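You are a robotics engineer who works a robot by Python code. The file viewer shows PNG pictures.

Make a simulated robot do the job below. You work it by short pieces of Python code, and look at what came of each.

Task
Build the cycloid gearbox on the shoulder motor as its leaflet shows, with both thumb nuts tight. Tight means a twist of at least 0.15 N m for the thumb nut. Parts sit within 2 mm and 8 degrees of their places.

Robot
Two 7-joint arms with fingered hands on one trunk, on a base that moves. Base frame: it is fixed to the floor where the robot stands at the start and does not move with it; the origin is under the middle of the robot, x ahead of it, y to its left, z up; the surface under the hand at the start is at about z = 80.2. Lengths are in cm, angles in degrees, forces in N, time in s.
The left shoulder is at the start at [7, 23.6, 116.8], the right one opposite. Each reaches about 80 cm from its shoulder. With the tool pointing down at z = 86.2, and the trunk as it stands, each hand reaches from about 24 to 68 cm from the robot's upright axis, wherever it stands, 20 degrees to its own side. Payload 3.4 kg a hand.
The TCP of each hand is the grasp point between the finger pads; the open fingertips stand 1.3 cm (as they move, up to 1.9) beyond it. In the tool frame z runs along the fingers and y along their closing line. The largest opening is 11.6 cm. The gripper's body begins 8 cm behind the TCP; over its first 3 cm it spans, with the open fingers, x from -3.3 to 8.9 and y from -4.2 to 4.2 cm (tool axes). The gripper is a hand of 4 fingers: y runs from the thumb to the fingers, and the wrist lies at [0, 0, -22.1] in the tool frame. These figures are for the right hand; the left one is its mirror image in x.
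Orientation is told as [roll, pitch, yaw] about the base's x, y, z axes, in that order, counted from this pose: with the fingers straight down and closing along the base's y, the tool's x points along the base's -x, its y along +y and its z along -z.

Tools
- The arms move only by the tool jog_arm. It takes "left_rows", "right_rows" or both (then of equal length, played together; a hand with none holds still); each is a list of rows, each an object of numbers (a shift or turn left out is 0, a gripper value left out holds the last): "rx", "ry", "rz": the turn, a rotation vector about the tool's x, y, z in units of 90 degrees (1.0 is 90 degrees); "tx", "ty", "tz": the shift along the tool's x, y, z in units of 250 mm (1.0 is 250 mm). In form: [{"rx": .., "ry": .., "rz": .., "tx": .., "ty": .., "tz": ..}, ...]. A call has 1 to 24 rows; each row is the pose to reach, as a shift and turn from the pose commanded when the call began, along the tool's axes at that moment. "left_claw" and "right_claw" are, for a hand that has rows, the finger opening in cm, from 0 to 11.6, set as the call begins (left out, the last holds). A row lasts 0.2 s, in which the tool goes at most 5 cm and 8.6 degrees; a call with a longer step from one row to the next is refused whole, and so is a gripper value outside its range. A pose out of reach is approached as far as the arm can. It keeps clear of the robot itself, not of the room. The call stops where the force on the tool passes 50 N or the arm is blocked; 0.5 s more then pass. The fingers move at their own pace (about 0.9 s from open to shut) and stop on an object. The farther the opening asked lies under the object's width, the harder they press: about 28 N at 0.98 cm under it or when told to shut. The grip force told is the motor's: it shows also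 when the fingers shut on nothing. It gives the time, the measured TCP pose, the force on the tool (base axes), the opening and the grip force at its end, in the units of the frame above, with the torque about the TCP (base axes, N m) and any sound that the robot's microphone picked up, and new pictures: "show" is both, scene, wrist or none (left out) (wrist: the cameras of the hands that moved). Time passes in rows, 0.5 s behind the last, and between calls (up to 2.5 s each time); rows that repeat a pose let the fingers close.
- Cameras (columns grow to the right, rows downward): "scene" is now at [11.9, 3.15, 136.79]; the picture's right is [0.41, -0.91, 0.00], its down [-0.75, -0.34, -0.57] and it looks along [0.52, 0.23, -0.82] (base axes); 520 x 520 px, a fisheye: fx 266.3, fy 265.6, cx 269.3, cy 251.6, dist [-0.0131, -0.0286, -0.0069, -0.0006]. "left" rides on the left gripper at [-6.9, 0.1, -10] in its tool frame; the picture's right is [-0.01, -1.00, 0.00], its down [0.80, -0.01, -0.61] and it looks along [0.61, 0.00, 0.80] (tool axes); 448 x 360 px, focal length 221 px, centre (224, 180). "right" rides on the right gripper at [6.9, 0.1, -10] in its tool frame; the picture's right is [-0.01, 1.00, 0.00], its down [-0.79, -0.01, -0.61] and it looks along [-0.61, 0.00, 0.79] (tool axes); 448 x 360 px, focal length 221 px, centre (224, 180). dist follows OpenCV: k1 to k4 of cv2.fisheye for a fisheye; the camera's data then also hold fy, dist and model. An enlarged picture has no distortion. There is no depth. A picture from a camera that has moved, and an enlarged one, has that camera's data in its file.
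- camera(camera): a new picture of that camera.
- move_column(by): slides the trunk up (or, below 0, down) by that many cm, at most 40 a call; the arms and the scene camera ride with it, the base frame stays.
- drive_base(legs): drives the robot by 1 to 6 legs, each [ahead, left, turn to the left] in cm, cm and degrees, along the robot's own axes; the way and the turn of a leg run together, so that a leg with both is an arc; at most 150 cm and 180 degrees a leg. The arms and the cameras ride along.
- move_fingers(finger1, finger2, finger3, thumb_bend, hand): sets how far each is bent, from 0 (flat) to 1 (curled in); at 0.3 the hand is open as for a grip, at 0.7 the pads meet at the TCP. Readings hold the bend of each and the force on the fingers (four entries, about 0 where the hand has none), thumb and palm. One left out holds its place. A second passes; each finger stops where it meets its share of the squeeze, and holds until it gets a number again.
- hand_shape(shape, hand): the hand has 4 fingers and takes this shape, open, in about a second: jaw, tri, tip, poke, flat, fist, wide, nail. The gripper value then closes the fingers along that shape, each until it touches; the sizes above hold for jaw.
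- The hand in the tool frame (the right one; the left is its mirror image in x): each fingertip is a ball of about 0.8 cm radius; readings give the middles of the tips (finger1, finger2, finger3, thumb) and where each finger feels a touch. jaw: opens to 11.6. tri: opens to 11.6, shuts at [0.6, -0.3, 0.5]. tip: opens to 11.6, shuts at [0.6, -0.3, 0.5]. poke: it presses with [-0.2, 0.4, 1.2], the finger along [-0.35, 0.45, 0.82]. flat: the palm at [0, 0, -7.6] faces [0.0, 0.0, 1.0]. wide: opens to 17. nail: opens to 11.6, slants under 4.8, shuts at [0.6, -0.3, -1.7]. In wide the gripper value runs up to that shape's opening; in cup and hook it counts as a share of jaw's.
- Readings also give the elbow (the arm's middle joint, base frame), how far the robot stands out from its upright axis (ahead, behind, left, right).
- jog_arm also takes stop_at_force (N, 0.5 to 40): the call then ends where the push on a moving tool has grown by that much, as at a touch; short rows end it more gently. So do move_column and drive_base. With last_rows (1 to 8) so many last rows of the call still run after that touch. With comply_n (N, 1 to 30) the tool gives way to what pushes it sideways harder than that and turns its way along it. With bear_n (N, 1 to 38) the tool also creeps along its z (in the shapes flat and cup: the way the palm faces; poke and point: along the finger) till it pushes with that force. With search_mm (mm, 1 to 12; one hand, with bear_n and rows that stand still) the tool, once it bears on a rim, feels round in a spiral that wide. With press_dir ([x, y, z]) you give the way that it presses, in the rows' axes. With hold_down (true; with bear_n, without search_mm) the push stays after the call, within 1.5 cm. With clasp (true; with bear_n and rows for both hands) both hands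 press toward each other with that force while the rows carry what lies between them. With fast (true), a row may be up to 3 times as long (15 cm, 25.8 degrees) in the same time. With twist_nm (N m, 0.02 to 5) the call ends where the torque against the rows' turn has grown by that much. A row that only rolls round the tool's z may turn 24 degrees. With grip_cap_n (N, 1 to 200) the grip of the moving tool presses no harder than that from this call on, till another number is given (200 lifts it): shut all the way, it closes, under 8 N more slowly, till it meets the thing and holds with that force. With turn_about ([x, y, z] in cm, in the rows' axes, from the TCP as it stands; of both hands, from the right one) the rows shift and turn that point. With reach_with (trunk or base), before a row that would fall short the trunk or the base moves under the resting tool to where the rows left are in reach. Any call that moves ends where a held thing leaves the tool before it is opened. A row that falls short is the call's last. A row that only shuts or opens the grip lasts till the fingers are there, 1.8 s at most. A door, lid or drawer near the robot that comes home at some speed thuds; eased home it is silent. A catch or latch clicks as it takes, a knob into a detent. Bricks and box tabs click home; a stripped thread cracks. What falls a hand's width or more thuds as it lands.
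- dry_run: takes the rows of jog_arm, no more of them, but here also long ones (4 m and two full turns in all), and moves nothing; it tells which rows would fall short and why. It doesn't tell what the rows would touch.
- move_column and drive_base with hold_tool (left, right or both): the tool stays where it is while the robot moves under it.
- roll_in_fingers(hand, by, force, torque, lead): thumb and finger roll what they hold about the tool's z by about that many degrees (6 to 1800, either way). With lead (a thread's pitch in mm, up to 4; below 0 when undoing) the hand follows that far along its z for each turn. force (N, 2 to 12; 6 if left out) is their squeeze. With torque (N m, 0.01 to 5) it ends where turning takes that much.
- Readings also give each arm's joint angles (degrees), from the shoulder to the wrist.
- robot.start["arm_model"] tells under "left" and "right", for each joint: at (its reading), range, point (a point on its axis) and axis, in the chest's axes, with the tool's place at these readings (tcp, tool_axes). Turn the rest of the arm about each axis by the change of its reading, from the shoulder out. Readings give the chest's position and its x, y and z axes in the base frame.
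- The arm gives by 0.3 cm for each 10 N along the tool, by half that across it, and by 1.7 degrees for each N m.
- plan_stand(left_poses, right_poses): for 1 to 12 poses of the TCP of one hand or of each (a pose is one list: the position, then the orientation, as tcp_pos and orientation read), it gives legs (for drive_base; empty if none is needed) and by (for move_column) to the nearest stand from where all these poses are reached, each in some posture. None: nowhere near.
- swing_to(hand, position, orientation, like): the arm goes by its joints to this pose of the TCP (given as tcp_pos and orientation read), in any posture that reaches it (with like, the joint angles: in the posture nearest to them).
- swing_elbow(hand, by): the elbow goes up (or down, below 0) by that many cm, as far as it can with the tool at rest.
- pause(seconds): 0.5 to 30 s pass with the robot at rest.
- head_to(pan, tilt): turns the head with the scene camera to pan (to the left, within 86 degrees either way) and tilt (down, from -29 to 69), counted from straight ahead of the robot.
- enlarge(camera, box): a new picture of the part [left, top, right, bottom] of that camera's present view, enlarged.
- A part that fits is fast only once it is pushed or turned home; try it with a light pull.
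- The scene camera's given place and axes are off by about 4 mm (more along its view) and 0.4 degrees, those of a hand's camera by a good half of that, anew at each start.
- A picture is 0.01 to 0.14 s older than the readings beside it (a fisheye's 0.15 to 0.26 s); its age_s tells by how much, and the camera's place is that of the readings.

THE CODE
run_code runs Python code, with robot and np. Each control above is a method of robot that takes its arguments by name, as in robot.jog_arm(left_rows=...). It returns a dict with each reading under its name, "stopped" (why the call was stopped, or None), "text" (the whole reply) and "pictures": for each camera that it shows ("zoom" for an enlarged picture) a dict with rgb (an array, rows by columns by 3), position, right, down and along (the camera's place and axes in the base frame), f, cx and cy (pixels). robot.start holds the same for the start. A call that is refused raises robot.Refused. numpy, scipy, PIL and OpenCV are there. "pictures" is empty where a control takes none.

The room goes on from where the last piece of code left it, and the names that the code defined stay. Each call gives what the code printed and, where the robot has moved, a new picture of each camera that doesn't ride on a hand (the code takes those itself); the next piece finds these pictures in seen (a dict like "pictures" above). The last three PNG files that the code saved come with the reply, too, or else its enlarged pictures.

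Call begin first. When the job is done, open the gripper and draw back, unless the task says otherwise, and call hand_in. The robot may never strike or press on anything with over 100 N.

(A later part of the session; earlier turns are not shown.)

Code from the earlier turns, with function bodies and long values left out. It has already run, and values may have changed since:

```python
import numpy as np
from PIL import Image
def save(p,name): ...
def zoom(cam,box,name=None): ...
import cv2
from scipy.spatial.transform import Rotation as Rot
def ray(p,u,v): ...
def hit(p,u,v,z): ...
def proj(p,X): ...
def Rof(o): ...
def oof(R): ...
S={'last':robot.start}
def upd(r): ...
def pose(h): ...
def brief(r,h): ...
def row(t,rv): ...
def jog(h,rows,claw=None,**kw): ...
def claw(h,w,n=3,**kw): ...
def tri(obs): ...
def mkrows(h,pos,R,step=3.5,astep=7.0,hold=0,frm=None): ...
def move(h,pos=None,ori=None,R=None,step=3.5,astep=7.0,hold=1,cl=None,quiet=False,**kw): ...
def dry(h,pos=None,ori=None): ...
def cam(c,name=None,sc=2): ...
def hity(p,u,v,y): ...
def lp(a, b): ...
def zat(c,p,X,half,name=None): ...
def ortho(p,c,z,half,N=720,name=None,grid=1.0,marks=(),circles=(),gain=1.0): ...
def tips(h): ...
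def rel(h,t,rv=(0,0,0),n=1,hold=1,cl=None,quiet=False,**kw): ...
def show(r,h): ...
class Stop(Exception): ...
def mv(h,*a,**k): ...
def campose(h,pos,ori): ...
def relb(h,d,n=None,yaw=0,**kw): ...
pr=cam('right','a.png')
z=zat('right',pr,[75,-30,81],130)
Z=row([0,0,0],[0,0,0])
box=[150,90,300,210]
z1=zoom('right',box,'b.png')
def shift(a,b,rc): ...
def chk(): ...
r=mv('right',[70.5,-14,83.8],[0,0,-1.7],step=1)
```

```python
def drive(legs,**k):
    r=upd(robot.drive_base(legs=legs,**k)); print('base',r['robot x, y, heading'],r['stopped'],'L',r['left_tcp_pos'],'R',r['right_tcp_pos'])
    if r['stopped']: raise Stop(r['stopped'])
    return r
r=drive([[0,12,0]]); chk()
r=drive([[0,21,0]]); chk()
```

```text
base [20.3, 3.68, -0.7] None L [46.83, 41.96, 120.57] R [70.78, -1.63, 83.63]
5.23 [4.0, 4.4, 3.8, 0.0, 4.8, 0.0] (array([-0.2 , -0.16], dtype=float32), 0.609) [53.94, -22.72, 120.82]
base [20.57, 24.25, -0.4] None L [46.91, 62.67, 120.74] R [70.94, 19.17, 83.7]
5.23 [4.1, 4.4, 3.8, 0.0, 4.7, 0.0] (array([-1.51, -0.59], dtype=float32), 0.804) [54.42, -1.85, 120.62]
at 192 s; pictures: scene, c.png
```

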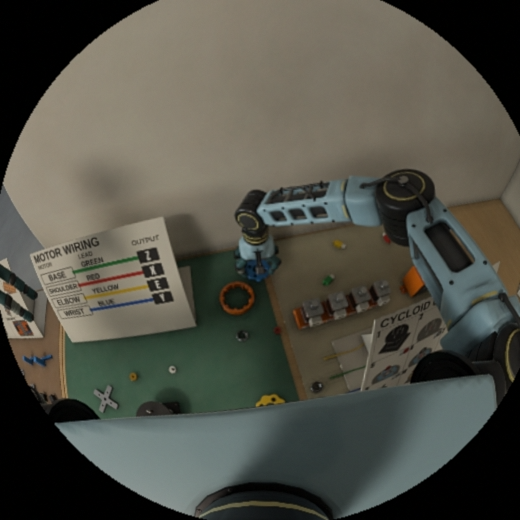

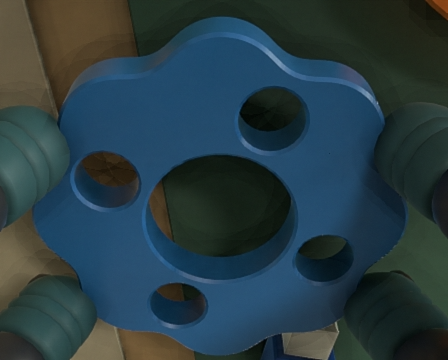

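```python
r=mv('right',[68,21,85],[0,0,-1.7],step=1); chk()
r=mv('right',[61,23.5,85.2],[0,0,-1.7],step=1); print(r['right_elbow'])
r=drive([[0,4,0]]); r=drive([[-17.5,0,0]]); print(r['right_elbow'])
r=mv('right',[43,32,83],[0,0,-1.7],step=1); print(r['right_elbow'],r['right_finger forces'])
upd(robot.head_to(pan=10,tilt=58))
cam('right','a.png')
```

```text
t 194.1 stop None pos [67.88, 21.0, 85.21] ori [-0.1, -0.1, -1.7] F [1.6, -0.2, -0.6] T [0.04, -0.01, -0.02] w 5.21 gf 5.4
5.21 [4.1, 4.3, 3.9, 0.1, 4.7, 0.1] (array([-1.14, -0.66], dtype=float32), 0.843) [54.65, -2.41, 121.91]
t 196.5 stop None pos [61.12, 23.5, 84.99] ori [-0.1, 0.0, -1.7] F [-0.3, 0.0, -0.6] T [-0.01, 0.0, 0.01] w 5.21 gf 4.8
[54.49, -2.08, 122.55]
base [20.31, 28.42, -0.3] None L [46.93, 66.65, 120.67] R [61.12, 27.46, 85.04]
base [3.17, 28.45, -0.3] None L [29.82, 66.76, 120.68] R [44.03, 27.66, 84.98]
[37.28, 1.69, 122.41]
t 202.5 stop None pos [43.04, 31.98, 83.03] ori [0.3, 0.0, -1.7] F [0.1, -0.5, -0.6] T [-0.01, 0.0, 0.0] w 5.21 gf 5.1
[37.19, 5.69, 120.43] [4.0, 4.5, 3.8, 0.0, 4.6, 0.0]
at 204 s; pictures: scene, c.png, a.png
```

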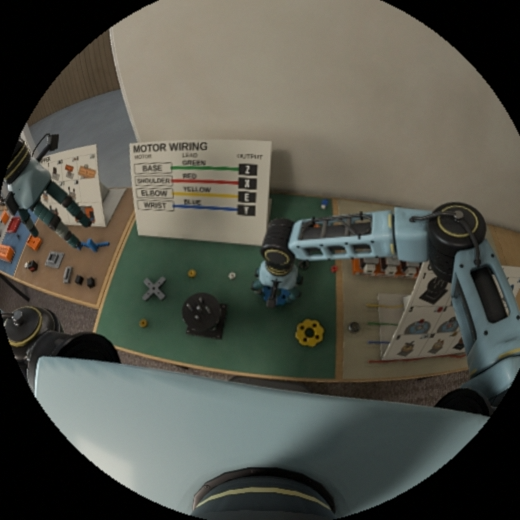

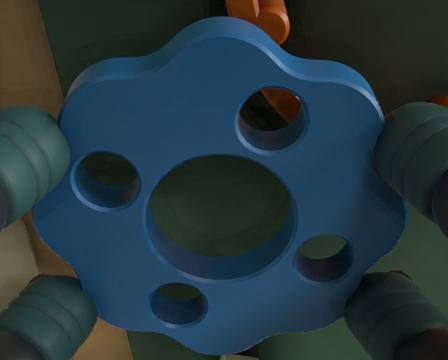

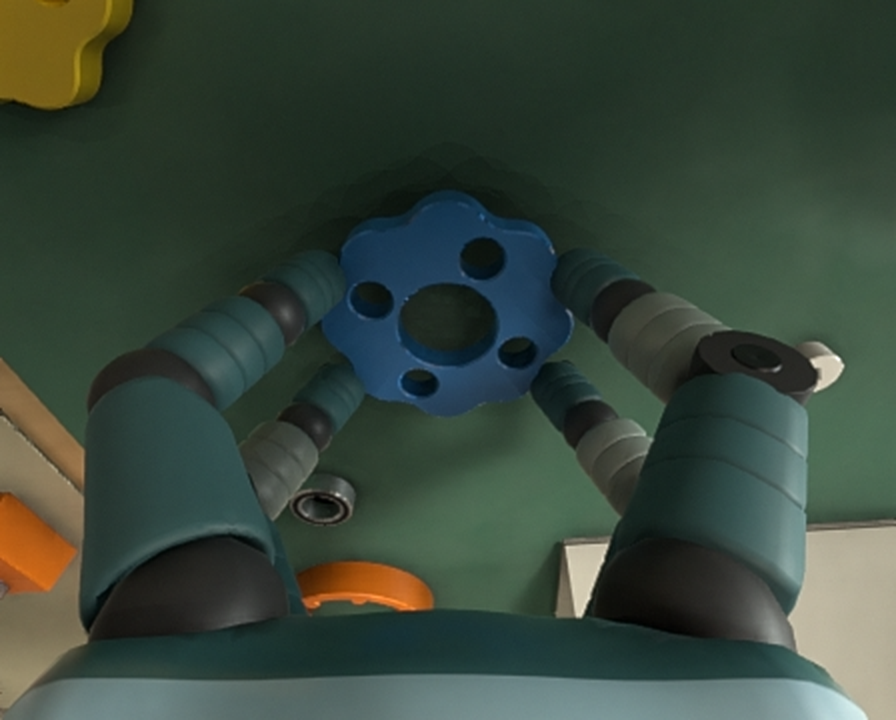

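```python
r=relb('right',[0,0,-1.0],n=3)
r=relb('right',[0,0,-.8],n=8,stop_at_force=2.5)
r=claw('right',7,n=4)
r=relb('right',[0,0,8],n=4)
r=mv('right',[40,22,104],[0,0,0]); print(r['right_elbow'])
r=mv('right',[36,4,116],[0,0,0]); print(r['right_elbow'],r['right_joint angles'])
ps=upd(robot.head_to(pan=35,tilt=62))['pictures']['scene']
zat('scene',ps,[33.4,50.7,86],30,'a.png')
dry('left',[33.4,50.7,95],[0,0,0])
```

```text
t 205.2 stop None pos [43.04, 31.97, 82.01] ori [0.2, 0.0, -1.7] F [0.2, 0.6, -0.6] T [0.01, 0.0, 0.03] w 5.21 gf 4.9
t 207.2 stop stopped in row 7 (right hand): the force on the tool changed by as much as was asked; the commanded pose now lies on the row's line, as far along as the tool got pos [43.06, 31.9, 81.59] ori [0.2, 0.0, -1.7] F [0.1, -0.3, 0.0] T [-0.02, -0.01, -0.02] w 5.21 gf 5.1
t 210.2 stop None pos [43.05, 31.91, 89.51] ori [0.0, -0.3, -1.6] F [0.0, -0.7, 0.1] T [0.0, -0.05, -0.01] w 6.97 gf 0.0
t 212.0 stop None pos [39.93, 21.94, 104.09] ori [0.2, 0.3, -0.1] F [-0.4, -0.2, -1.3] T [-0.05, 0.04, -0.03] w 6.97 gf 0.0
[34.06, -7.45, 131.86]
t 214.1 stop None pos [36.41, 4.16, 116.26] ori [-0.1, 0.0, -0.1] F [0.1, -0.2, -0.4] T [-0.02, 0.0, 0.03] w 6.99 gf 0.0
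[19.77, -20.4, 130.83] [120.5, 73.2, -94.7, 132.4, 113.3, -101.9, -29.0]
left hand would fall short: row 4, 5, 6, 7, 8, 9 (row 4: joint 4 at its end (1 is at the shoulder); short by 2.4 cm and 0.0 degrees; another posture of the arm reaches the last pose; with reach_with the robot looks for a place from which the rows are in reach)
left fingertips at the last pose, as now bent (base frame): [[35.3, 57.4, 94.4], [31.5, 57.4, 94.4], [31.5, 44.2, 94.4], [35.3, 44.2, 94.4]]
at 215 s; pictures: scene, a.png
```

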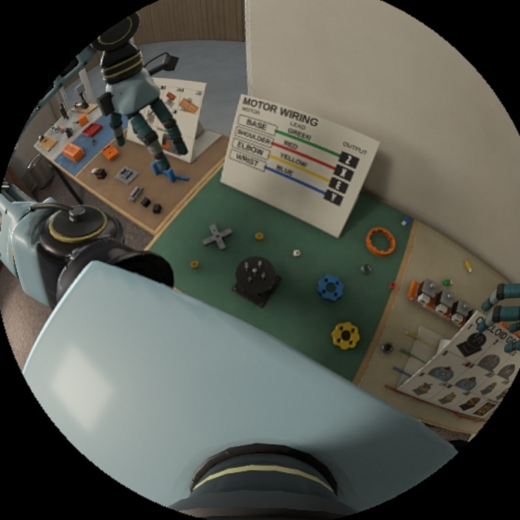

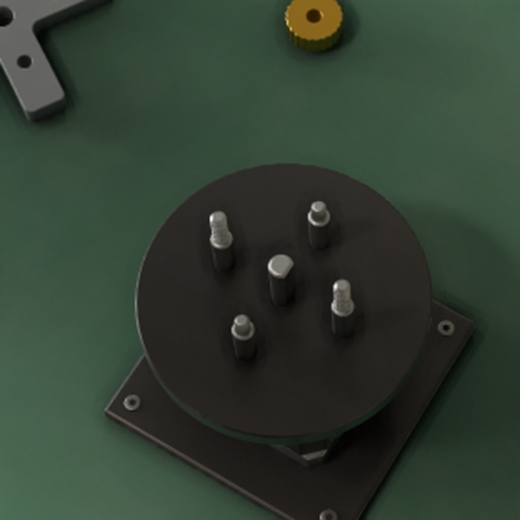

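```python
r=drive([[-8,0,0]])
r=upd(robot.move_column(by=-5)); brief(r,'left'); brief(r,'right')
dry('left',[32,62,102],[0,0,0])
r=mv('left',[32,62,102],[0,0,0]); print(r['left_elbow'],r['left_joint angles'])
r=mv('left',[31,50.7,94],[0,0,0]); print(r['left_elbow'],r['left_joint angles'])
pl=cam('left','a.png')
z=zat('left',pl,[33.4,50.7,86.5],75,'b.png')
```

```text
base [-4.64, 29.2, -0.0] None L [22.27, 66.65, 120.61] R [28.51, 4.15, 116.14]
t 218.6 stop None pos [21.84, 66.77, 115.73] ori [0.1, 0.1, -0.2] F [0.7, 0.3, 0.1] T [0.02, 0.01, 0.0] w 11.58 gf 0.1
t 218.6 stop None pos [28.34, 4.1, 111.31] ori [-0.1, -0.1, -0.1] F [-0.4, -0.2, 0.6] T [-0.01, 0.01, -0.02] w 6.99 gf 0.1
every row is in reach
left fingertips at the last pose, as now bent (base frame): [[34.0, 68.6, 101.4], [30.2, 68.6, 101.4], [30.2, 55.4, 101.4], [34.0, 55.4, 101.4]]
t 221.3 stop None pos [31.82, 61.59, 101.94] ori [0.1, 0.1, -0.2] F [-0.9, -0.7, -0.3] T [0.02, 0.01, 0.02] w 11.58 gf 0.1
[7.32, 79.4, 118.44] [32.0, 83.0, -23.6, 128.1, 90.5, -100.4, 131.6]
t 222.9 stop None pos [31.36, 50.71, 94.15] ori [0.0, -0.1, 0.3] F [0.6, 0.3, -0.8] T [0.0, 0.01, 0.01] w 11.58 gf 0.1
[13.69, 74.6, 109.13] [33.6, 58.3, -39.7, 132.0, 69.1, -105.7, 149.0]
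at 223 s; pictures: scene, a.png, b.png
```

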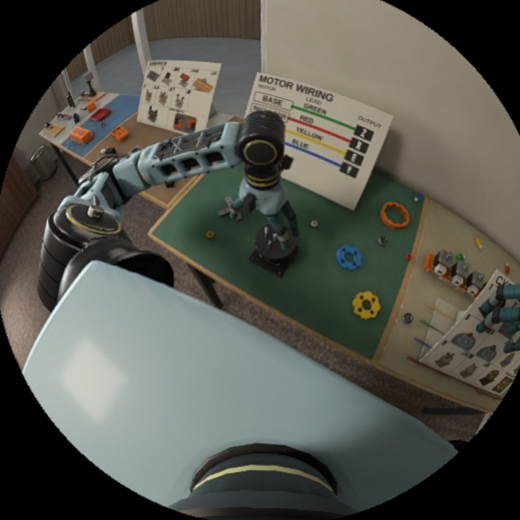

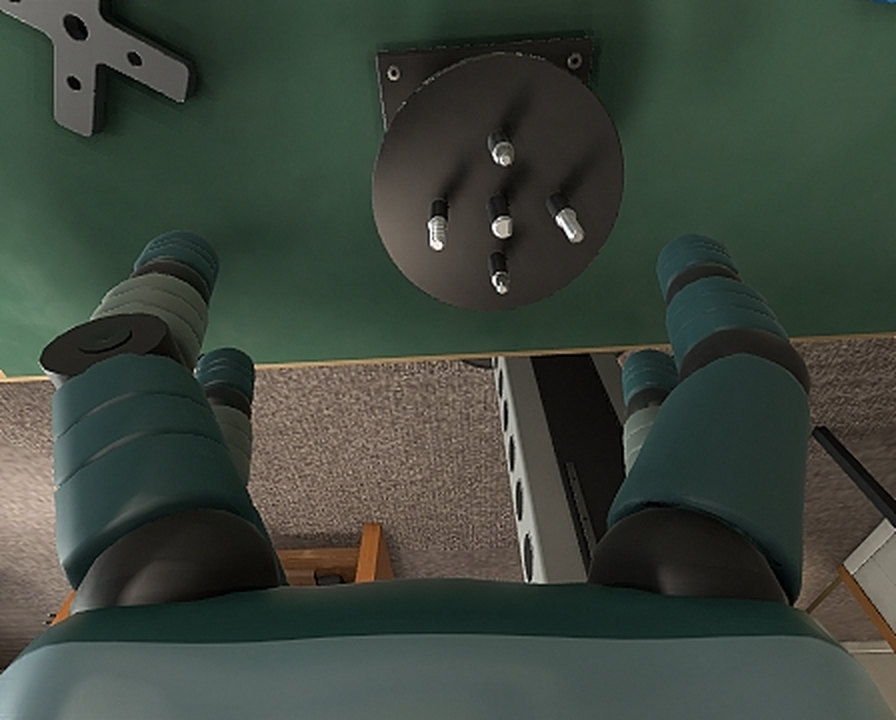

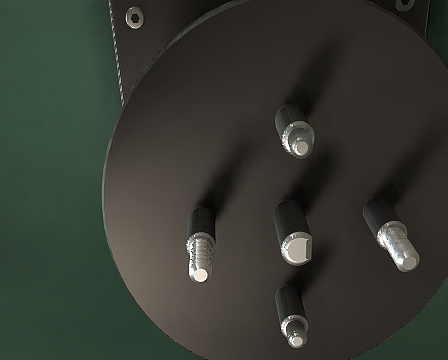

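```python
V=[]
def view(h,X,half,name=None):
    p=cam(h); z=zat(h,p,X,half,name); z['tcp']=pose(h); return z
z['tcp']=pose('left'); V.append(z); za=z
r=relb('left',[0,0,3],n=2)
r=mv('left',[32,49.5,97],[0,0,-90]); print(r['left_joint angles'])
zb=view('left',[32,49,89],75,'a.png')
r=mv('left',[32,49.5,97],[0,0,-180]); print(r['left_joint angles'])
zc=view('left',[32,49,89],75,'b.png')
```

```text
t 223.8 stop None pos [31.33, 50.99, 97.16] ori [0.0, -0.1, 0.3] F [0.6, -0.6, 0.8] T [-0.01, -0.01, -0.02] w 11.58 gf 0.0
t 226.9 stop None pos [32.08, 49.68, 96.85] ori [-0.1, 0.3, -90.0] F [0.1, 0.0, 0.3] T [-0.01, -0.02, 0.02] w 11.58 gf 0.1
[50.0, 59.9, -51.4, 131.0, 77.0, -104.3, 63.2]
t 230.1 stop None pos [31.79, 49.57, 96.97] ori [0.5, -0.1, 180.1] F [0.3, 0.2, -0.7] T [0.0, -0.05, 0.0] w 11.58 gf 0.1
[52.8, 61.5, -54.2, 131.4, 78.8, -102.1, -26.4]
at 230 s; pictures: scene, a.png, b.png
```

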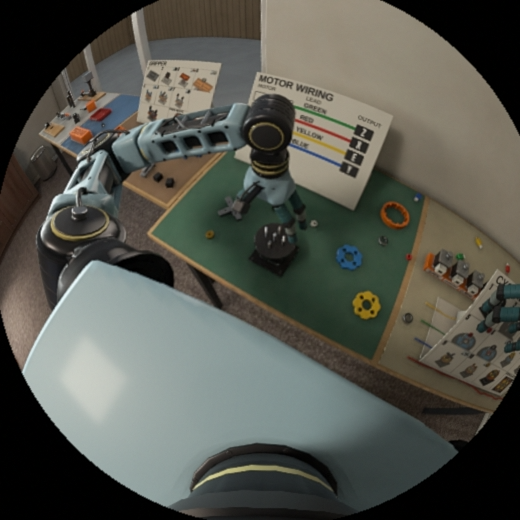

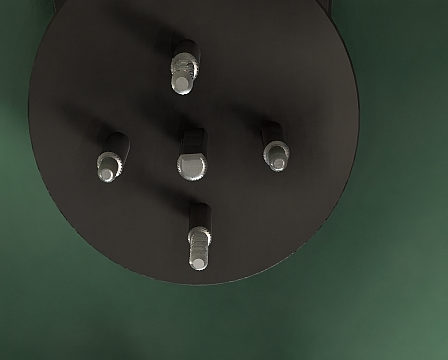

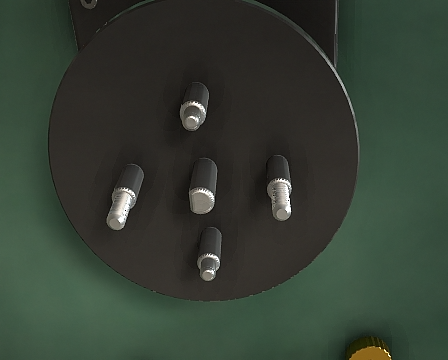

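```python
F=dict(px=[(302,147),(106,175),(207,275)],sy=[(202,275),(198,264),(282,214)],smy=[(410,263),(181,86),(115,224)],pmx=[(298,342),(280,163),(191,123)],shaft=[(297,249),(192,167),(202,203)])
for k,v in F.items():
    X,res=tri([(p,u+.5,w+.5) for p,(u,w) in zip([za,zb,zc],v)]); print(k,X.round(2),res)
for p in [za,zb,zc]:
    P,R=p['tcp']; print(R.T@(p['position']-P),R.T@p['right'],R.T@p['along'],p['f'],p['cx'],p['cy'])
```

```text
px [34.96 48.79 89.31] [array([15.8, -5.2]), array([ 6.3, -0.1]), array([10.3,  1.9])]
sy [32.53 50.9  90.28] [array([13.4, -5. ]), array([5.8, 0.7]), array([10.1,  2.8])]
smy [32.84 46.36 90.29] [array([14.5, -3.9]), array([ 7.4, -0.6]), array([11.2,  1.7])]
pmx [30.38 48.47 89.34] [array([13. , -3.8]), array([5.5, 1.3]), array([11.3,  1.5])]
shaft [32.7  48.67 89.11] [array([14.4, -4.7]), array([5.6, 1.4]), array([10.1,  1.2])]
[-6.90890168  0.2639201  -9.9779569 ] [-0.00896714 -0.99996064 -0.00158435] [ 0.6084296  -0.00672163  0.7936393 ] 660.2 215.6 446.6
[-6.86775494 -0.03744644 -9.99604621] [-0.00800513 -0.9999968   0.00270343] [ 0.60594318 -0.00261161  0.79548937] 660.2 223.1 398.2
[-6.86741496e+00  5.73221325e-03 -1.00483620e+01] [-6.64016248e-03 -9.99948468e-01 -3.14495705e-04] [ 0.60658482 -0.0042818   0.79503543] 660.2 243.4 367.7
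at 230 s; pictures: none, as the robot has not moved
```

```python
r=mv('left',[34,48.7,95],[0,0,-180])
p=cam('left')
def up(z,name,s=2): Image.fromarray(z['rgb']).resize((z['rgb'].shape[1]*s,z['rgb'].shape[0]*s),Image.BICUBIC).save(name)
z=zat('left',p,[32.7,48.7,89],45); up(z,'a.png')
z=zat('left',p,[32.7,48.5,89.1],14); up(z,'b.png')
ortho(z,[32.7,48.5],89.1,0.8,name='c.png',grid=0.2)
```

```text
t 231.1 stop None pos [34.26, 48.73, 95.0] ori [-0.3, -0.1, 179.9] F [0.0, 0.3, -0.1] T [-0.02, -0.02, -0.05] w 11.58 gf 0.0
at 231 s; pictures: scene, a.png, b.png, c.png
```

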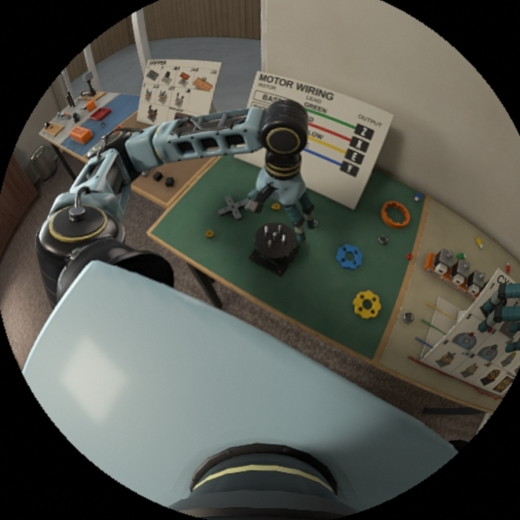

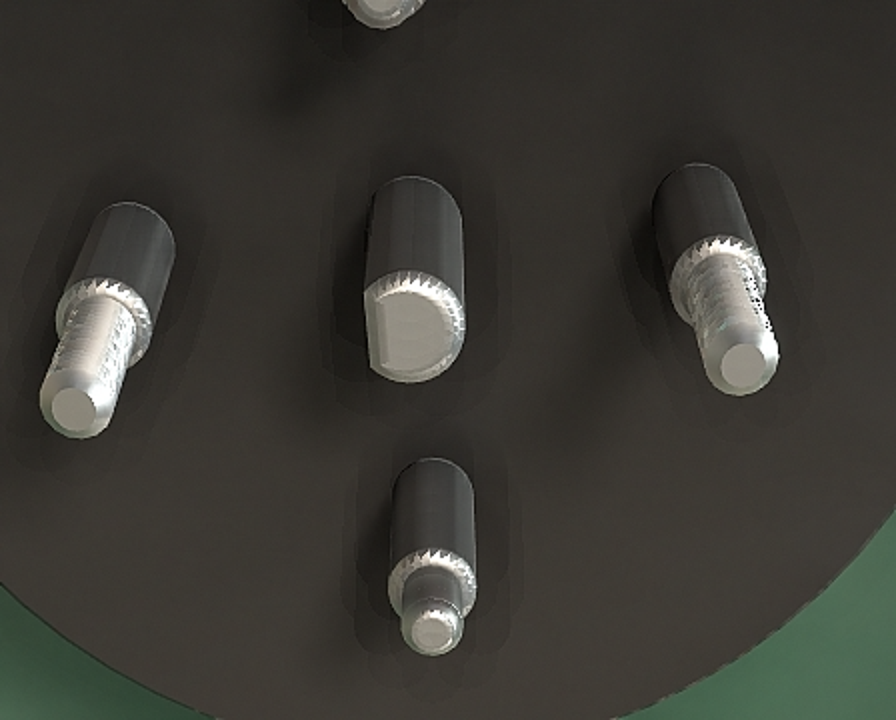

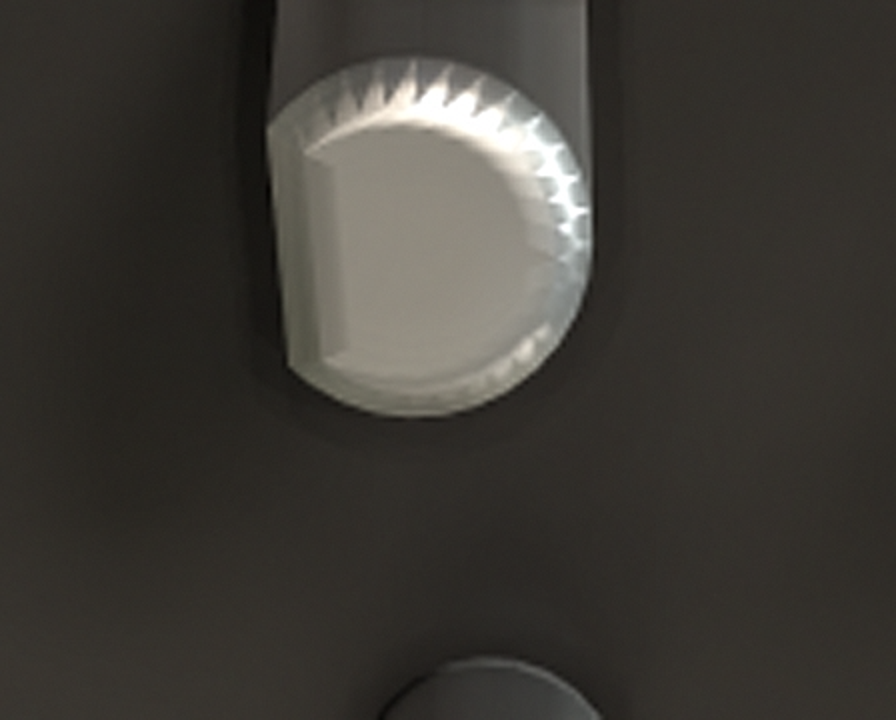

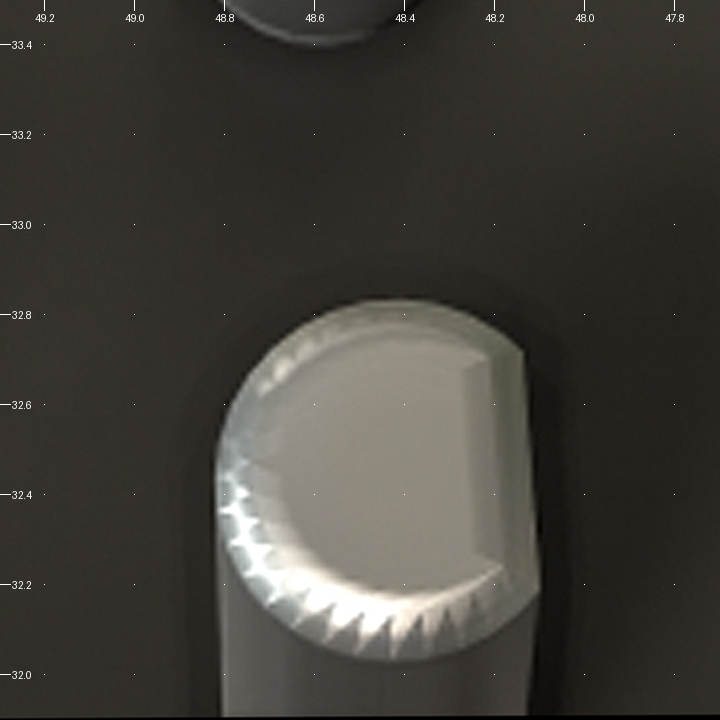

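```python
CMD={}
def cmd_reset(h): CMD[h]=pose(h)
def goto(h,pos=None,ori=None,R=None,step=3.0,astep=7.0,hold=1,cl=None,quiet=True,**kw):
    # move relative to the tracked commanded pose
    if ori is not None: R=Rof(ori)
    p0,Rc=CMD[h]
    pos=p0 if pos is None else np.array(pos,float); R=Rc if R is None else R
    while True:
        p0,Rc=CMD[h]
        t,rv,n=mkrows(h,pos,R,step,astep,frm=CMD[h]); m=min(n,22)
        rows=[row(t*(i+1)/n,rv*(i+1)/n) for i in range(m)]
        if m==n: rows+=[rows[-1]]*min(hold,24-m)
        r=jog(h,rows,claw=cl,**kw)
        if r['stopped']:
            brief(r,h); cmd_reset(h); raise Stop(r['stopped'])
        CMD[h]=(p0+Rc@t*m/n,Rc@Rot.from_rotvec(rv*m/n).as_matrix())
        if m==n: break
    if not quiet: brief(r,h)
    return r
cmd_reset('left')
PT=np.array([[34.96,48.79,89.31],[32.53,50.9,90.28],[32.84,46.36,90.29],[30.38,48.47,89.34]])
M=np.array([32.68,48.63,89.5])
def grab(h,X=M,half=None):
    p=cam(h); uv=proj(p,PT+[0,0,0]); d=np.linalg.norm(X-p['position'])
    half=half or max(38,221*4.2/d)
    z=zat(h,p,uv.mean(0) if False else X,half); z['tcp']=pose(h); z['cmd']=CMD[h]; z['full']=p; return z
D=[]
rng=np.random.default_rng(1)
plan=[(-180,0,0,1.5,96),(-225,0,0,0,95),(-225,0,0,-2.5,97),(-180,12,0,0,97),(-180,-12,0,-2,97),(-135,0,0,1.9,95),(-135,0,0,-3,98),(-90,0,0,1.9,94.5),(-90,0,-12,0,97),(-90,0,10,-2,97),(-45,0,0,0,95),(-45,0,0,-3,97),(0,0,0,1.9,95),(0,10,0,-1,97),(-10,-10,0,-2,98),(-60,0,0,2,100),(-120,0,0,-4,95),(-170,0,0,0,94.5)]
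for yw,ro,pi,off,zz in plan:
    R=Rot.from_euler('xyz',[ro,pi,0],degrees=True).as_matrix()@Rof([0,0,yw])
    pos=np.array([M[0],M[1],zz])+Rof([0,0,yw])[:,0]*off
    r=goto('left',pos,R=R); D.append(grab('left')); print(yw,np.round(np.array(r['left_tcp_pos'])-CMD['left'][0],2),np.degrees(Rot.from_matrix(pose('left')[1]@R.T).as_rotvec()).round(2),r['left_joint angles'][5:])
def sheet(ims,name,cols):
    h,w=ims[0].shape[:2]; rows=-(-len(ims)//cols); S_=np.zeros((h*rows,w*cols,3),np.uint8)
    for i,im in enumerate(ims): S_[i//cols*h:i//cols*h+h,i%cols*w:i%cols*w+w]=im
    Image.fromarray(S_).save(name)
sheet([cv2.resize(d['rgb'],(224,180),interpolation=cv2.INTER_AREA) for d in D],'a.png',5)
```

```text
-180 [-0.33 -0.01  0.07] [-0.1 -0.2 -0. ] [-101.9, -26.9]
-225 [-0.15 -0.24  0.08] [-0.07 -0.21  0.2 ] [-99.5, -69.9]
-225 [-0.23 -0.17  0.05] [-0.14 -0.28  0.2 ] [-99.8, -70.1]
-180 [-0.19 -0.17 -0.1 ] [-0.3  0.  -0.2] [-107.1, -17.1]
-180 [ 0.01 -0.14  0.04] [-0.2 -0.3 -0.2] [-82.1, -31.0]
-135 [-0.08 -0.23  0.2 ] [-0.07  0.07 -0.2 ] [-93.5, 17.0]
-135 [-0.19 -0.1   0.1 ] [-0.07 -0.21 -0.3 ] [-98.3, 27.7]
-90 [-0.13 -0.06  0.03] [-0.2  0.  -0.1] [-93.1, 62.0]
-90 [-0.26 -0.05 -0.04] [-0.3 -0.3 -0.1] [-90.5, 70.7]
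-90 [-0.11  0.07  0.05] [-0.3 -0.4  0. ] [-102.1, 65.6]
-45 [-0.13 -0.09 -0.05] [-0.14  0.   -0.  ] [-94.7, 110.5]
-45 [-0.15 -0.12  0.02] [-0.14  0.   -0.1 ] [-98.7, 111.8]
0 [ 0.02 -0.25 -0.04] [-0.1 -0.3 -0.1] [-95.7, 157.6]
0 [-0.15  0.04  0.06] [ 0.1 -0.3  0. ] [-108.0, 160.3]
-10 [-0.11 -0.14  0.12] [-0.19 -0.24  0.05] [-89.7, 138.2]
-60 [ 0.01 -0.06 -0.06] [-0.16 -0.32 -0.2 ] [-100.1, 94.2]
-120 [-0.16  0.01  0.02] [-0.29 -0.3  -0.2 ] [-97.0, 43.2]
-170 [-0.07  0.07  0.08] [-0.46 -0.28 -0.3 ] [-93.3, -14.8]
at 260 s; pictures: scene, a.png
```

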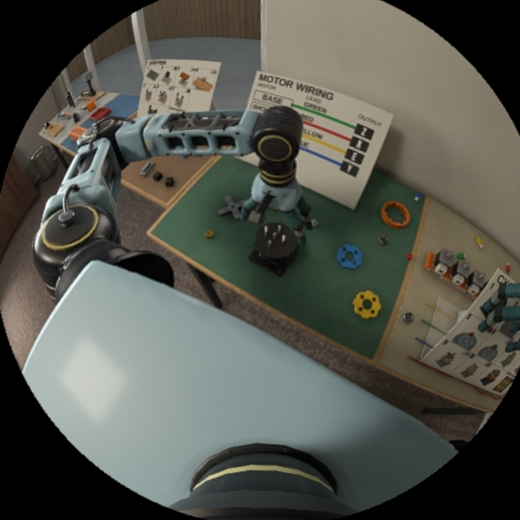

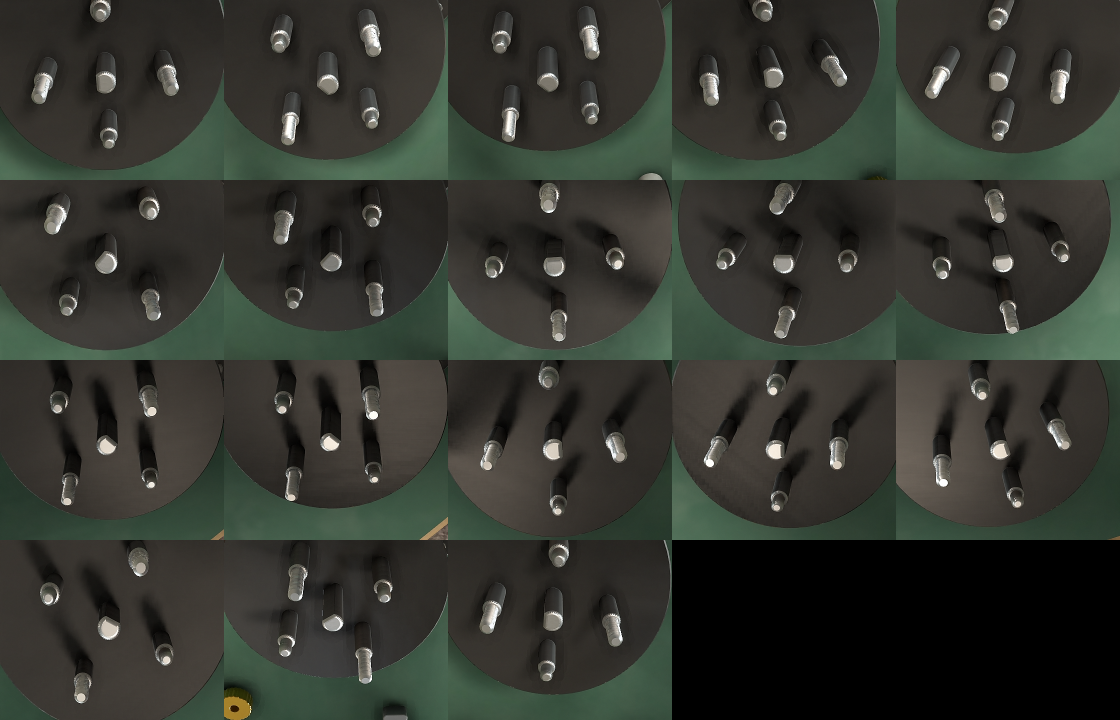

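```python
from scipy import ndimage as ndi, optimize as opt
def shifted(p,dt=(0,0,0),dr=(0,0,0)):
    # camera corrected by dt (camera axes right,down,along; cm) and dr (deg)
    q=dict(p); C=np.stack([p['right'],p['down'],p['along']],1); U,_,Vt=np.linalg.svd(C); C=U@Vt
    q['position']=np.array(p['position'])+C@np.array(dt); C=C@Rot.from_rotvec(np.radians(dr)).as_matrix()
    q['right'],q['down'],q['along']=C.T; return q
def findcirc(p,c,z,r,search=0.3,res=120):
    half=search+r+0.08; N=int(2*half*res); im=ortho(p,c,z,half,N=N)
    g=ndi.gaussian_filter(cv2.cvtColor(im,cv2.COLOR_RGB2GRAY).astype(float),1.0)
    gy,gx=np.gradient(g); m=np.hypot(gx,gy); k=N/2/half
    s=np.minimum(m,3)/np.maximum(m,1e-6); gx=gx*s; gy=gy*s
    acc=np.zeros_like(g)
    for a in np.radians(np.arange(0,360,10)):
        rad=np.abs(gx*np.cos(a)+gy*np.sin(a))-0.7*np.abs(-gx*np.sin(a)+gy*np.cos(a))
        acc+=ndi.shift(rad,(-r*k*np.sin(a),-r*k*np.cos(a)),order=1)
    yy,xx=np.mgrid[:N,:N]; acc[np.hypot(yy-N/2+.5,xx-N/2+.5)>search*k]=-1e3
    i,j=np.unravel_index(acc.argmax(),acc.shape)
    def sub(a,b,c_): 
        d=a-2*b+c_; return float(np.clip(.5*(a-c_)/d,-.5,.5)) if d<0 and min(a,c_)>-500 else 0
    ii=i+sub(acc[i-1,j],acc[i,j],acc[i+1,j]); jj=j+sub(acc[i,j-1],acc[i,j],acc[i,j+1])
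    X=np.array([c[0]+half-(ii+.5)/k,c[1]+half-(jj+.5)/k,z])
    vis=cv2.resize(im,(110,110)); f=110/N
    for a in np.radians(np.arange(0,360,30)):
        vis[int(np.clip((ii+.5+r*k*np.sin(a))*f,0,109)),int(np.clip((jj+.5+r*k*np.cos(a))*f,0,109))]=(255,0,0)
    return X,acc[i,j]/36,vis
ims=[];OBS=[]
for i,d in enumerate(D):
    q=shifted(d,(0.27,0,0))
    for j,P in enumerate(PT):
        X,sc,vis=findcirc(q,P,P[2],0.125,search=.28); ims.append(vis); OBS.append((i,j,proj(q,X),sc))
sheet(ims,'a.png',8)
print(np.round([o[3] for o in OBS],1).reshape(-1,8))
```

```text
[[2.  1.5 1.6 2.2 1.7 1.6 1.8 2. ]
 [1.7 1.7 1.9 1.9 1.8 1.1 1.5 1.9]
 [1.8 1.6 1.6 2.  1.8 1.6 1.5 2.2]
 [1.9 1.8 1.6 2.3 2.  2.1 1.7 2.4]
 [2.2 1.9 1.5 2.2 2.3 2.2 2.  2.4]
 [2.4 2.4 2.5 2.8 2.5 2.2 1.7 2.8]
 [2.2 1.9 2.  2.6 2.6 1.5 2.1 2.7]
 [2.5 1.5 2.1 2.6 2.2 2.4 1.8 2.6]
 [2.3 2.2 1.7 2.2 1.7 1.6 1.7 2.1]]
at 260 s; pictures: a.png
```

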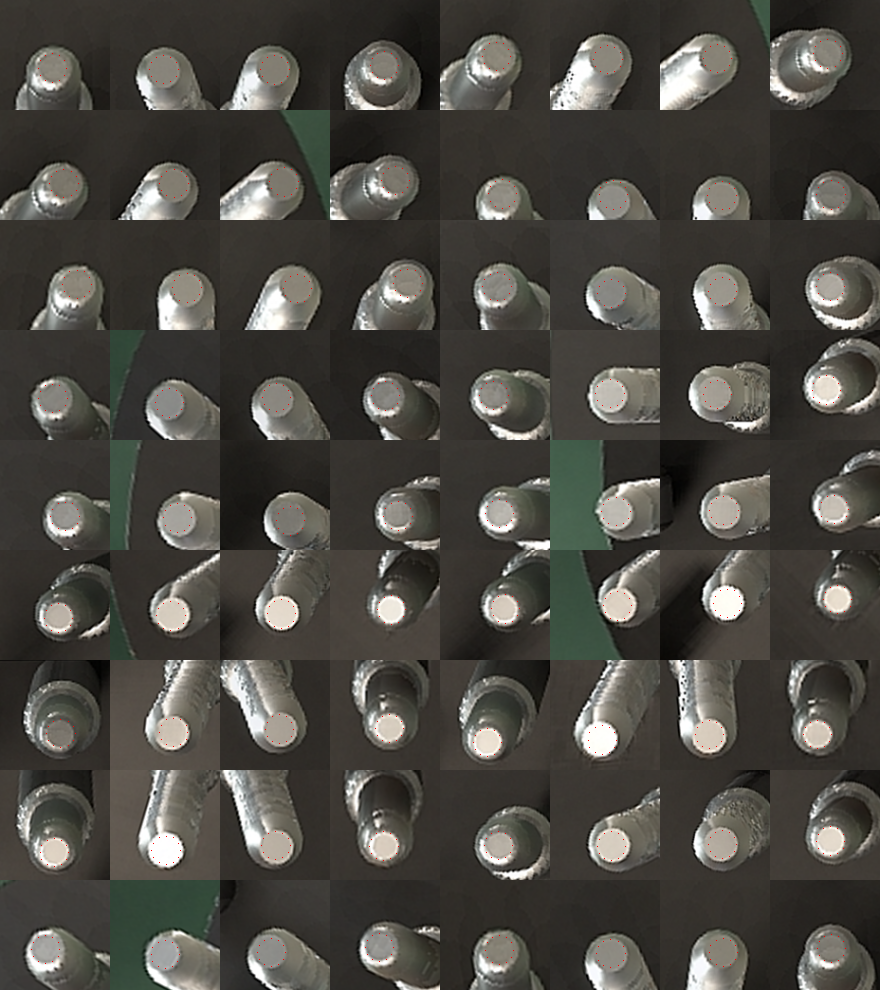

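```python
def Cmat(p):
    C=np.stack([p['right'],p['down'],p['along']],1); U,_,Vt=np.linalg.svd(C); return U@Vt
ts=np.array([d['tcp'][1].T@(d['position']-d['tcp'][0]) for d in D]); Cs=Rot.from_matrix([d['tcp'][1].T@Cmat(d) for d in D])
T0=ts.mean(0); C0=Cs.mean().as_matrix(); print(T0,ts.std(0),C0.T.round(4),np.degrees((Cs*Cs.mean().inv()).as_rotvec()).std(0))
def withpose(p,pos,C):
    q=dict(p); q['position']=pos; q['right'],q['down'],q['along']=C.T; return q
def pins(g):
    x,y,a,rho,zs,zl=g; a=np.radians(a)
    return np.array([[x+rho*np.cos(a+k),y+rho*np.sin(a+k),z] for k,z in [(0,zs),(np.pi/2,zl),(-np.pi/2,zl),(np.pi,zs)]])
def src(d,s,x=None):
    if s=='cam': C=Cmat(d); R=C@C0.T; return d['position']-R@T0,R
    if s=='tcp': return d['tcp']
    if s=='cmd': return d['cmd']
def ba(s,sp=.07,sr=.15):
    def f(x):
        P=pins(x[:6]); out=[]
        T=T0+x[6:9]; C=C0@Rot.from_rotvec(np.radians(x[9:12])).as_matrix(); qs=[]
        for i,d in enumerate(D):
            e=x[12+6*i:18+6*i]
            pp=[src(d,k) for k in s]; p=np.mean([a for a,b in pp],0); R=Rot.from_matrix([b for a,b in pp]).mean().as_matrix()
            R=Rot.from_rotvec(np.radians(e[3:])).as_matrix()@R; p=p+e[:3]
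            qs.append(withpose(d,p+R@T,R@C)); out+=list(e[:3]/sp)+list(e[3:]/sr)
        for i,j,uv,sc in OBS: out+=list((proj(qs[i],P[j])-uv)/0.4)
        out+=list(x[6:9]/.3)+list(x[9:12]/.3)
        return np.array(out)
    x0=np.r_[32.68,48.63,4,2.28,89.3,90.3,np.zeros(6+6*len(D))]
    o=opt.least_squares(f,x0,loss='soft_l1',max_nfev=12); x=o.x; e=x[12:].reshape(-1,6)
    print(s,'geom',x[:6].round(3),'dT',x[6:9].round(3),'dR',x[9:12].round(2),'pose sd',e.std(0).round(3),'px',(f(x)[6*len(D):-6].std()*.4).round(2),'cost',round(o.cost,1))
    return x
XS={}
for s in [('cam',),('tcp',),('cmd',),('cam','tcp')]: XS[s]=ba(s)
```

```text
[-6.90931237  0.06192765 -9.96080706] [0.09838796 0.07977784 0.06892781] [[-8.900e-03 -1.000e+00 -2.000e-04]
 [ 7.949e-01 -7.000e-03 -6.067e-01]
 [ 6.067e-01 -5.600e-03  7.949e-01]] [0.061456   0.06255274 0.07873317]
('cam',) geom [32.559 48.582  4.006  2.279 89.342 90.256] dT [-0.009 -0.233 -0.008] dR [0.   0.07 0.02] pose sd [0.049 0.039 0.021 0.005 0.006 0.002] px 1.18 cost 216.0
('tcp',) geom [32.621 48.597  4.008  2.275 89.367 90.274] dT [ 0.01  -0.212 -0.008] dR [-0.    0.06  0.03] pose sd [0.044 0.043 0.021 0.005 0.006 0.002] px 1.93 cost 378.9
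('cmd',) geom [32.705 48.718  4.022  2.281 89.342 90.262] dT [-0.011 -0.234 -0.064] dR [-0.01  0.05  0.04] pose sd [0.069 0.05  0.022 0.006 0.009 0.002] px 1.12 cost 231.1
('cam', 'tcp') geom [32.585 48.589  4.006  2.278 89.355 90.266] dT [ 0.005 -0.24  -0.001] dR [-0.    0.08  0.02] pose sd [0.041 0.035 0.018 0.004 0.005 0.001] px 1.39 cost 290.9
at 260 s; pictures: none, as the robot has not moved
```

```python
def ba(s,sp=.06,sr=.15):
    base=[]
    for d in D:
        pp=[src(d,k) for k in s]; base.append((np.mean([a for a,b in pp],0),Rot.from_matrix([b for a,b in pp]).mean().as_matrix()))
    UV=np.array([o[2] for o in OBS]).reshape(len(D),4,2)
    def f(x):
        P=pins(x[:6]); T=T0+x[6:9]; C=C0@Rot.from_rotvec(np.radians(x[9:12])).as_matrix()
        E=x[12:].reshape(-1,6); Rs=Rot.from_rotvec(np.radians(E[:,3:])).as_matrix(); out=[]
        for i,d in enumerate(D):
            R=Rs[i]@base[i][1]; p=base[i][0]+E[i,:3]
            out.append(((proj(withpose(d,p+R@T,R@C),P)-UV[i])/.4).ravel())
        return np.r_[np.concatenate(out),(E[:,:3]/sp).ravel(),(E[:,3:]/sr).ravel(),x[6:9]/.3,x[9:12]/.3]
    x0=np.r_[32.6,48.6,4,2.28,89.35,90.26,0,-.23,np.zeros(4+6*len(D))]
    o=opt.least_squares(f,x0,method='lm'); x=o.x; e=x[12:].reshape(-1,6)
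    sd=np.sqrt(np.diag(np.linalg.inv(o.jac.T@o.jac)))
    print(s,'geom',x[:6].round(3),'dT',x[6:9].round(3),'dR',x[9:12].round(2),'\n   pose sd',e.std(0).round(3),'px',(f(x)[:8*len(D)].std()*.4).round(2),'cost',round(o.cost,1),'sd',sd[:12].round(3))
    return x
for s in [('cam',),('tcp',),('cmd',),('cam','tcp'),('cam','tcp','cmd')]: XS[s]=ba(s)
```

```text
('cam',) geom [32.529 48.576  4.283  2.267 89.47  90.375] dT [-0.003 -0.177 -0.038] dR [-0.08  0.34 -0.02] 
   pose sd [0.062 0.051 0.043 0.066 0.081 0.087] px 0.42 cost 109.6 sd [0.016 0.016 0.233 0.014 0.133 0.13  0.055 0.039 0.132 0.089 0.152 0.19 ]
('tcp',) geom [32.587 48.596  4.158  2.242 89.781 90.675] dT [ 0.093 -0.172 -0.155] dR [-0.09  0.27  0.08] 
   pose sd [0.049 0.053 0.059 0.074 0.084 0.101] px 0.42 cost 114.6 sd [0.016 0.016 0.234 0.014 0.132 0.13  0.054 0.039 0.132 0.089 0.152 0.191]
('cmd',) geom [32.709 48.702  4.182  2.279 89.622 90.534] dT [-0.015 -0.206 -0.318] dR [-0.03  0.13  0.05] 
   pose sd [0.067 0.049 0.071 0.076 0.103 0.104] px 0.47 cost 147.4 sd [0.016 0.016 0.233 0.014 0.133 0.131 0.055 0.04  0.132 0.088 0.152 0.19 ]
('cam', 'tcp') geom [32.558 48.586  4.221  2.255 89.627 90.527] dT [ 0.045 -0.174 -0.097] dR [-0.09  0.3   0.03] 
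   pose sd [0.044 0.043 0.044 0.067 0.081 0.09 ] px 0.42 cost 103.5 sd [0.016 0.016 0.233 0.014 0.132 0.13  0.055 0.039 0.132 0.089 0.152 0.191]
('cam', 'tcp', 'cmd') geom [32.608 48.625  4.208  2.263 89.628 90.532] dT [ 0.026 -0.185 -0.172] dR [-0.07  0.25  0.04] 
   pose sd [0.04  0.028 0.045 0.065 0.085 0.089] px 0.43 cost 106.5 sd [0.016 0.016 0.233 0.014 0.133 0.13  0.055 0.039 0.132 0.088 0.152 0.19 ]
at 260 s; pictures: none, as the robot has not moved
```

```python
x=XS[('cam','tcp')]; G=x[:6].copy()
MOUNT={'left':(T0+x[6:9],C0@Rot.from_rotvec(np.radians(x[9:12])).as_matrix(),T0,C0)}
def fix(h,z,tcp=None):
    T,C,T0_,C0_=MOUNT[h]; tcp=tcp or z.get('tcp') or pose(h)
    Rc=Cmat(z)@C0_.T; pc=np.array(z['position'])-Rc@T0_
    p=(pc+tcp[0])/2; R=Rot.from_matrix([Rc,tcp[1]]).mean().as_matrix()
    q=withpose(z,p+R@T,R@C); q['tool']=(p,R); return q
def look(h,X,rad,name=None):
    # zoom on a ball of radius rad (cm) round X
    p=fix(h,cam(h)); d=(np.array(X)-p['position'])@p['along']
    z=zat(h,p,X,float(np.clip(221*rad/d*1.3,30,220))); q=fix(h,z)
    if name: up(q,name)
    return q
r=goto('left',[38,46,96],[0,0,-170])
r=goto('left',[47.5,45.1,88],[0,0,-180],cl=6)
q=look('left',[45.9,45.1,81],1.5,'a.png')
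ortho(q,[45.9,45.1],81.0,1.5,name='b.png',grid=.5)
```

```text
at 263 s; pictures: scene, a.png, b.png
```

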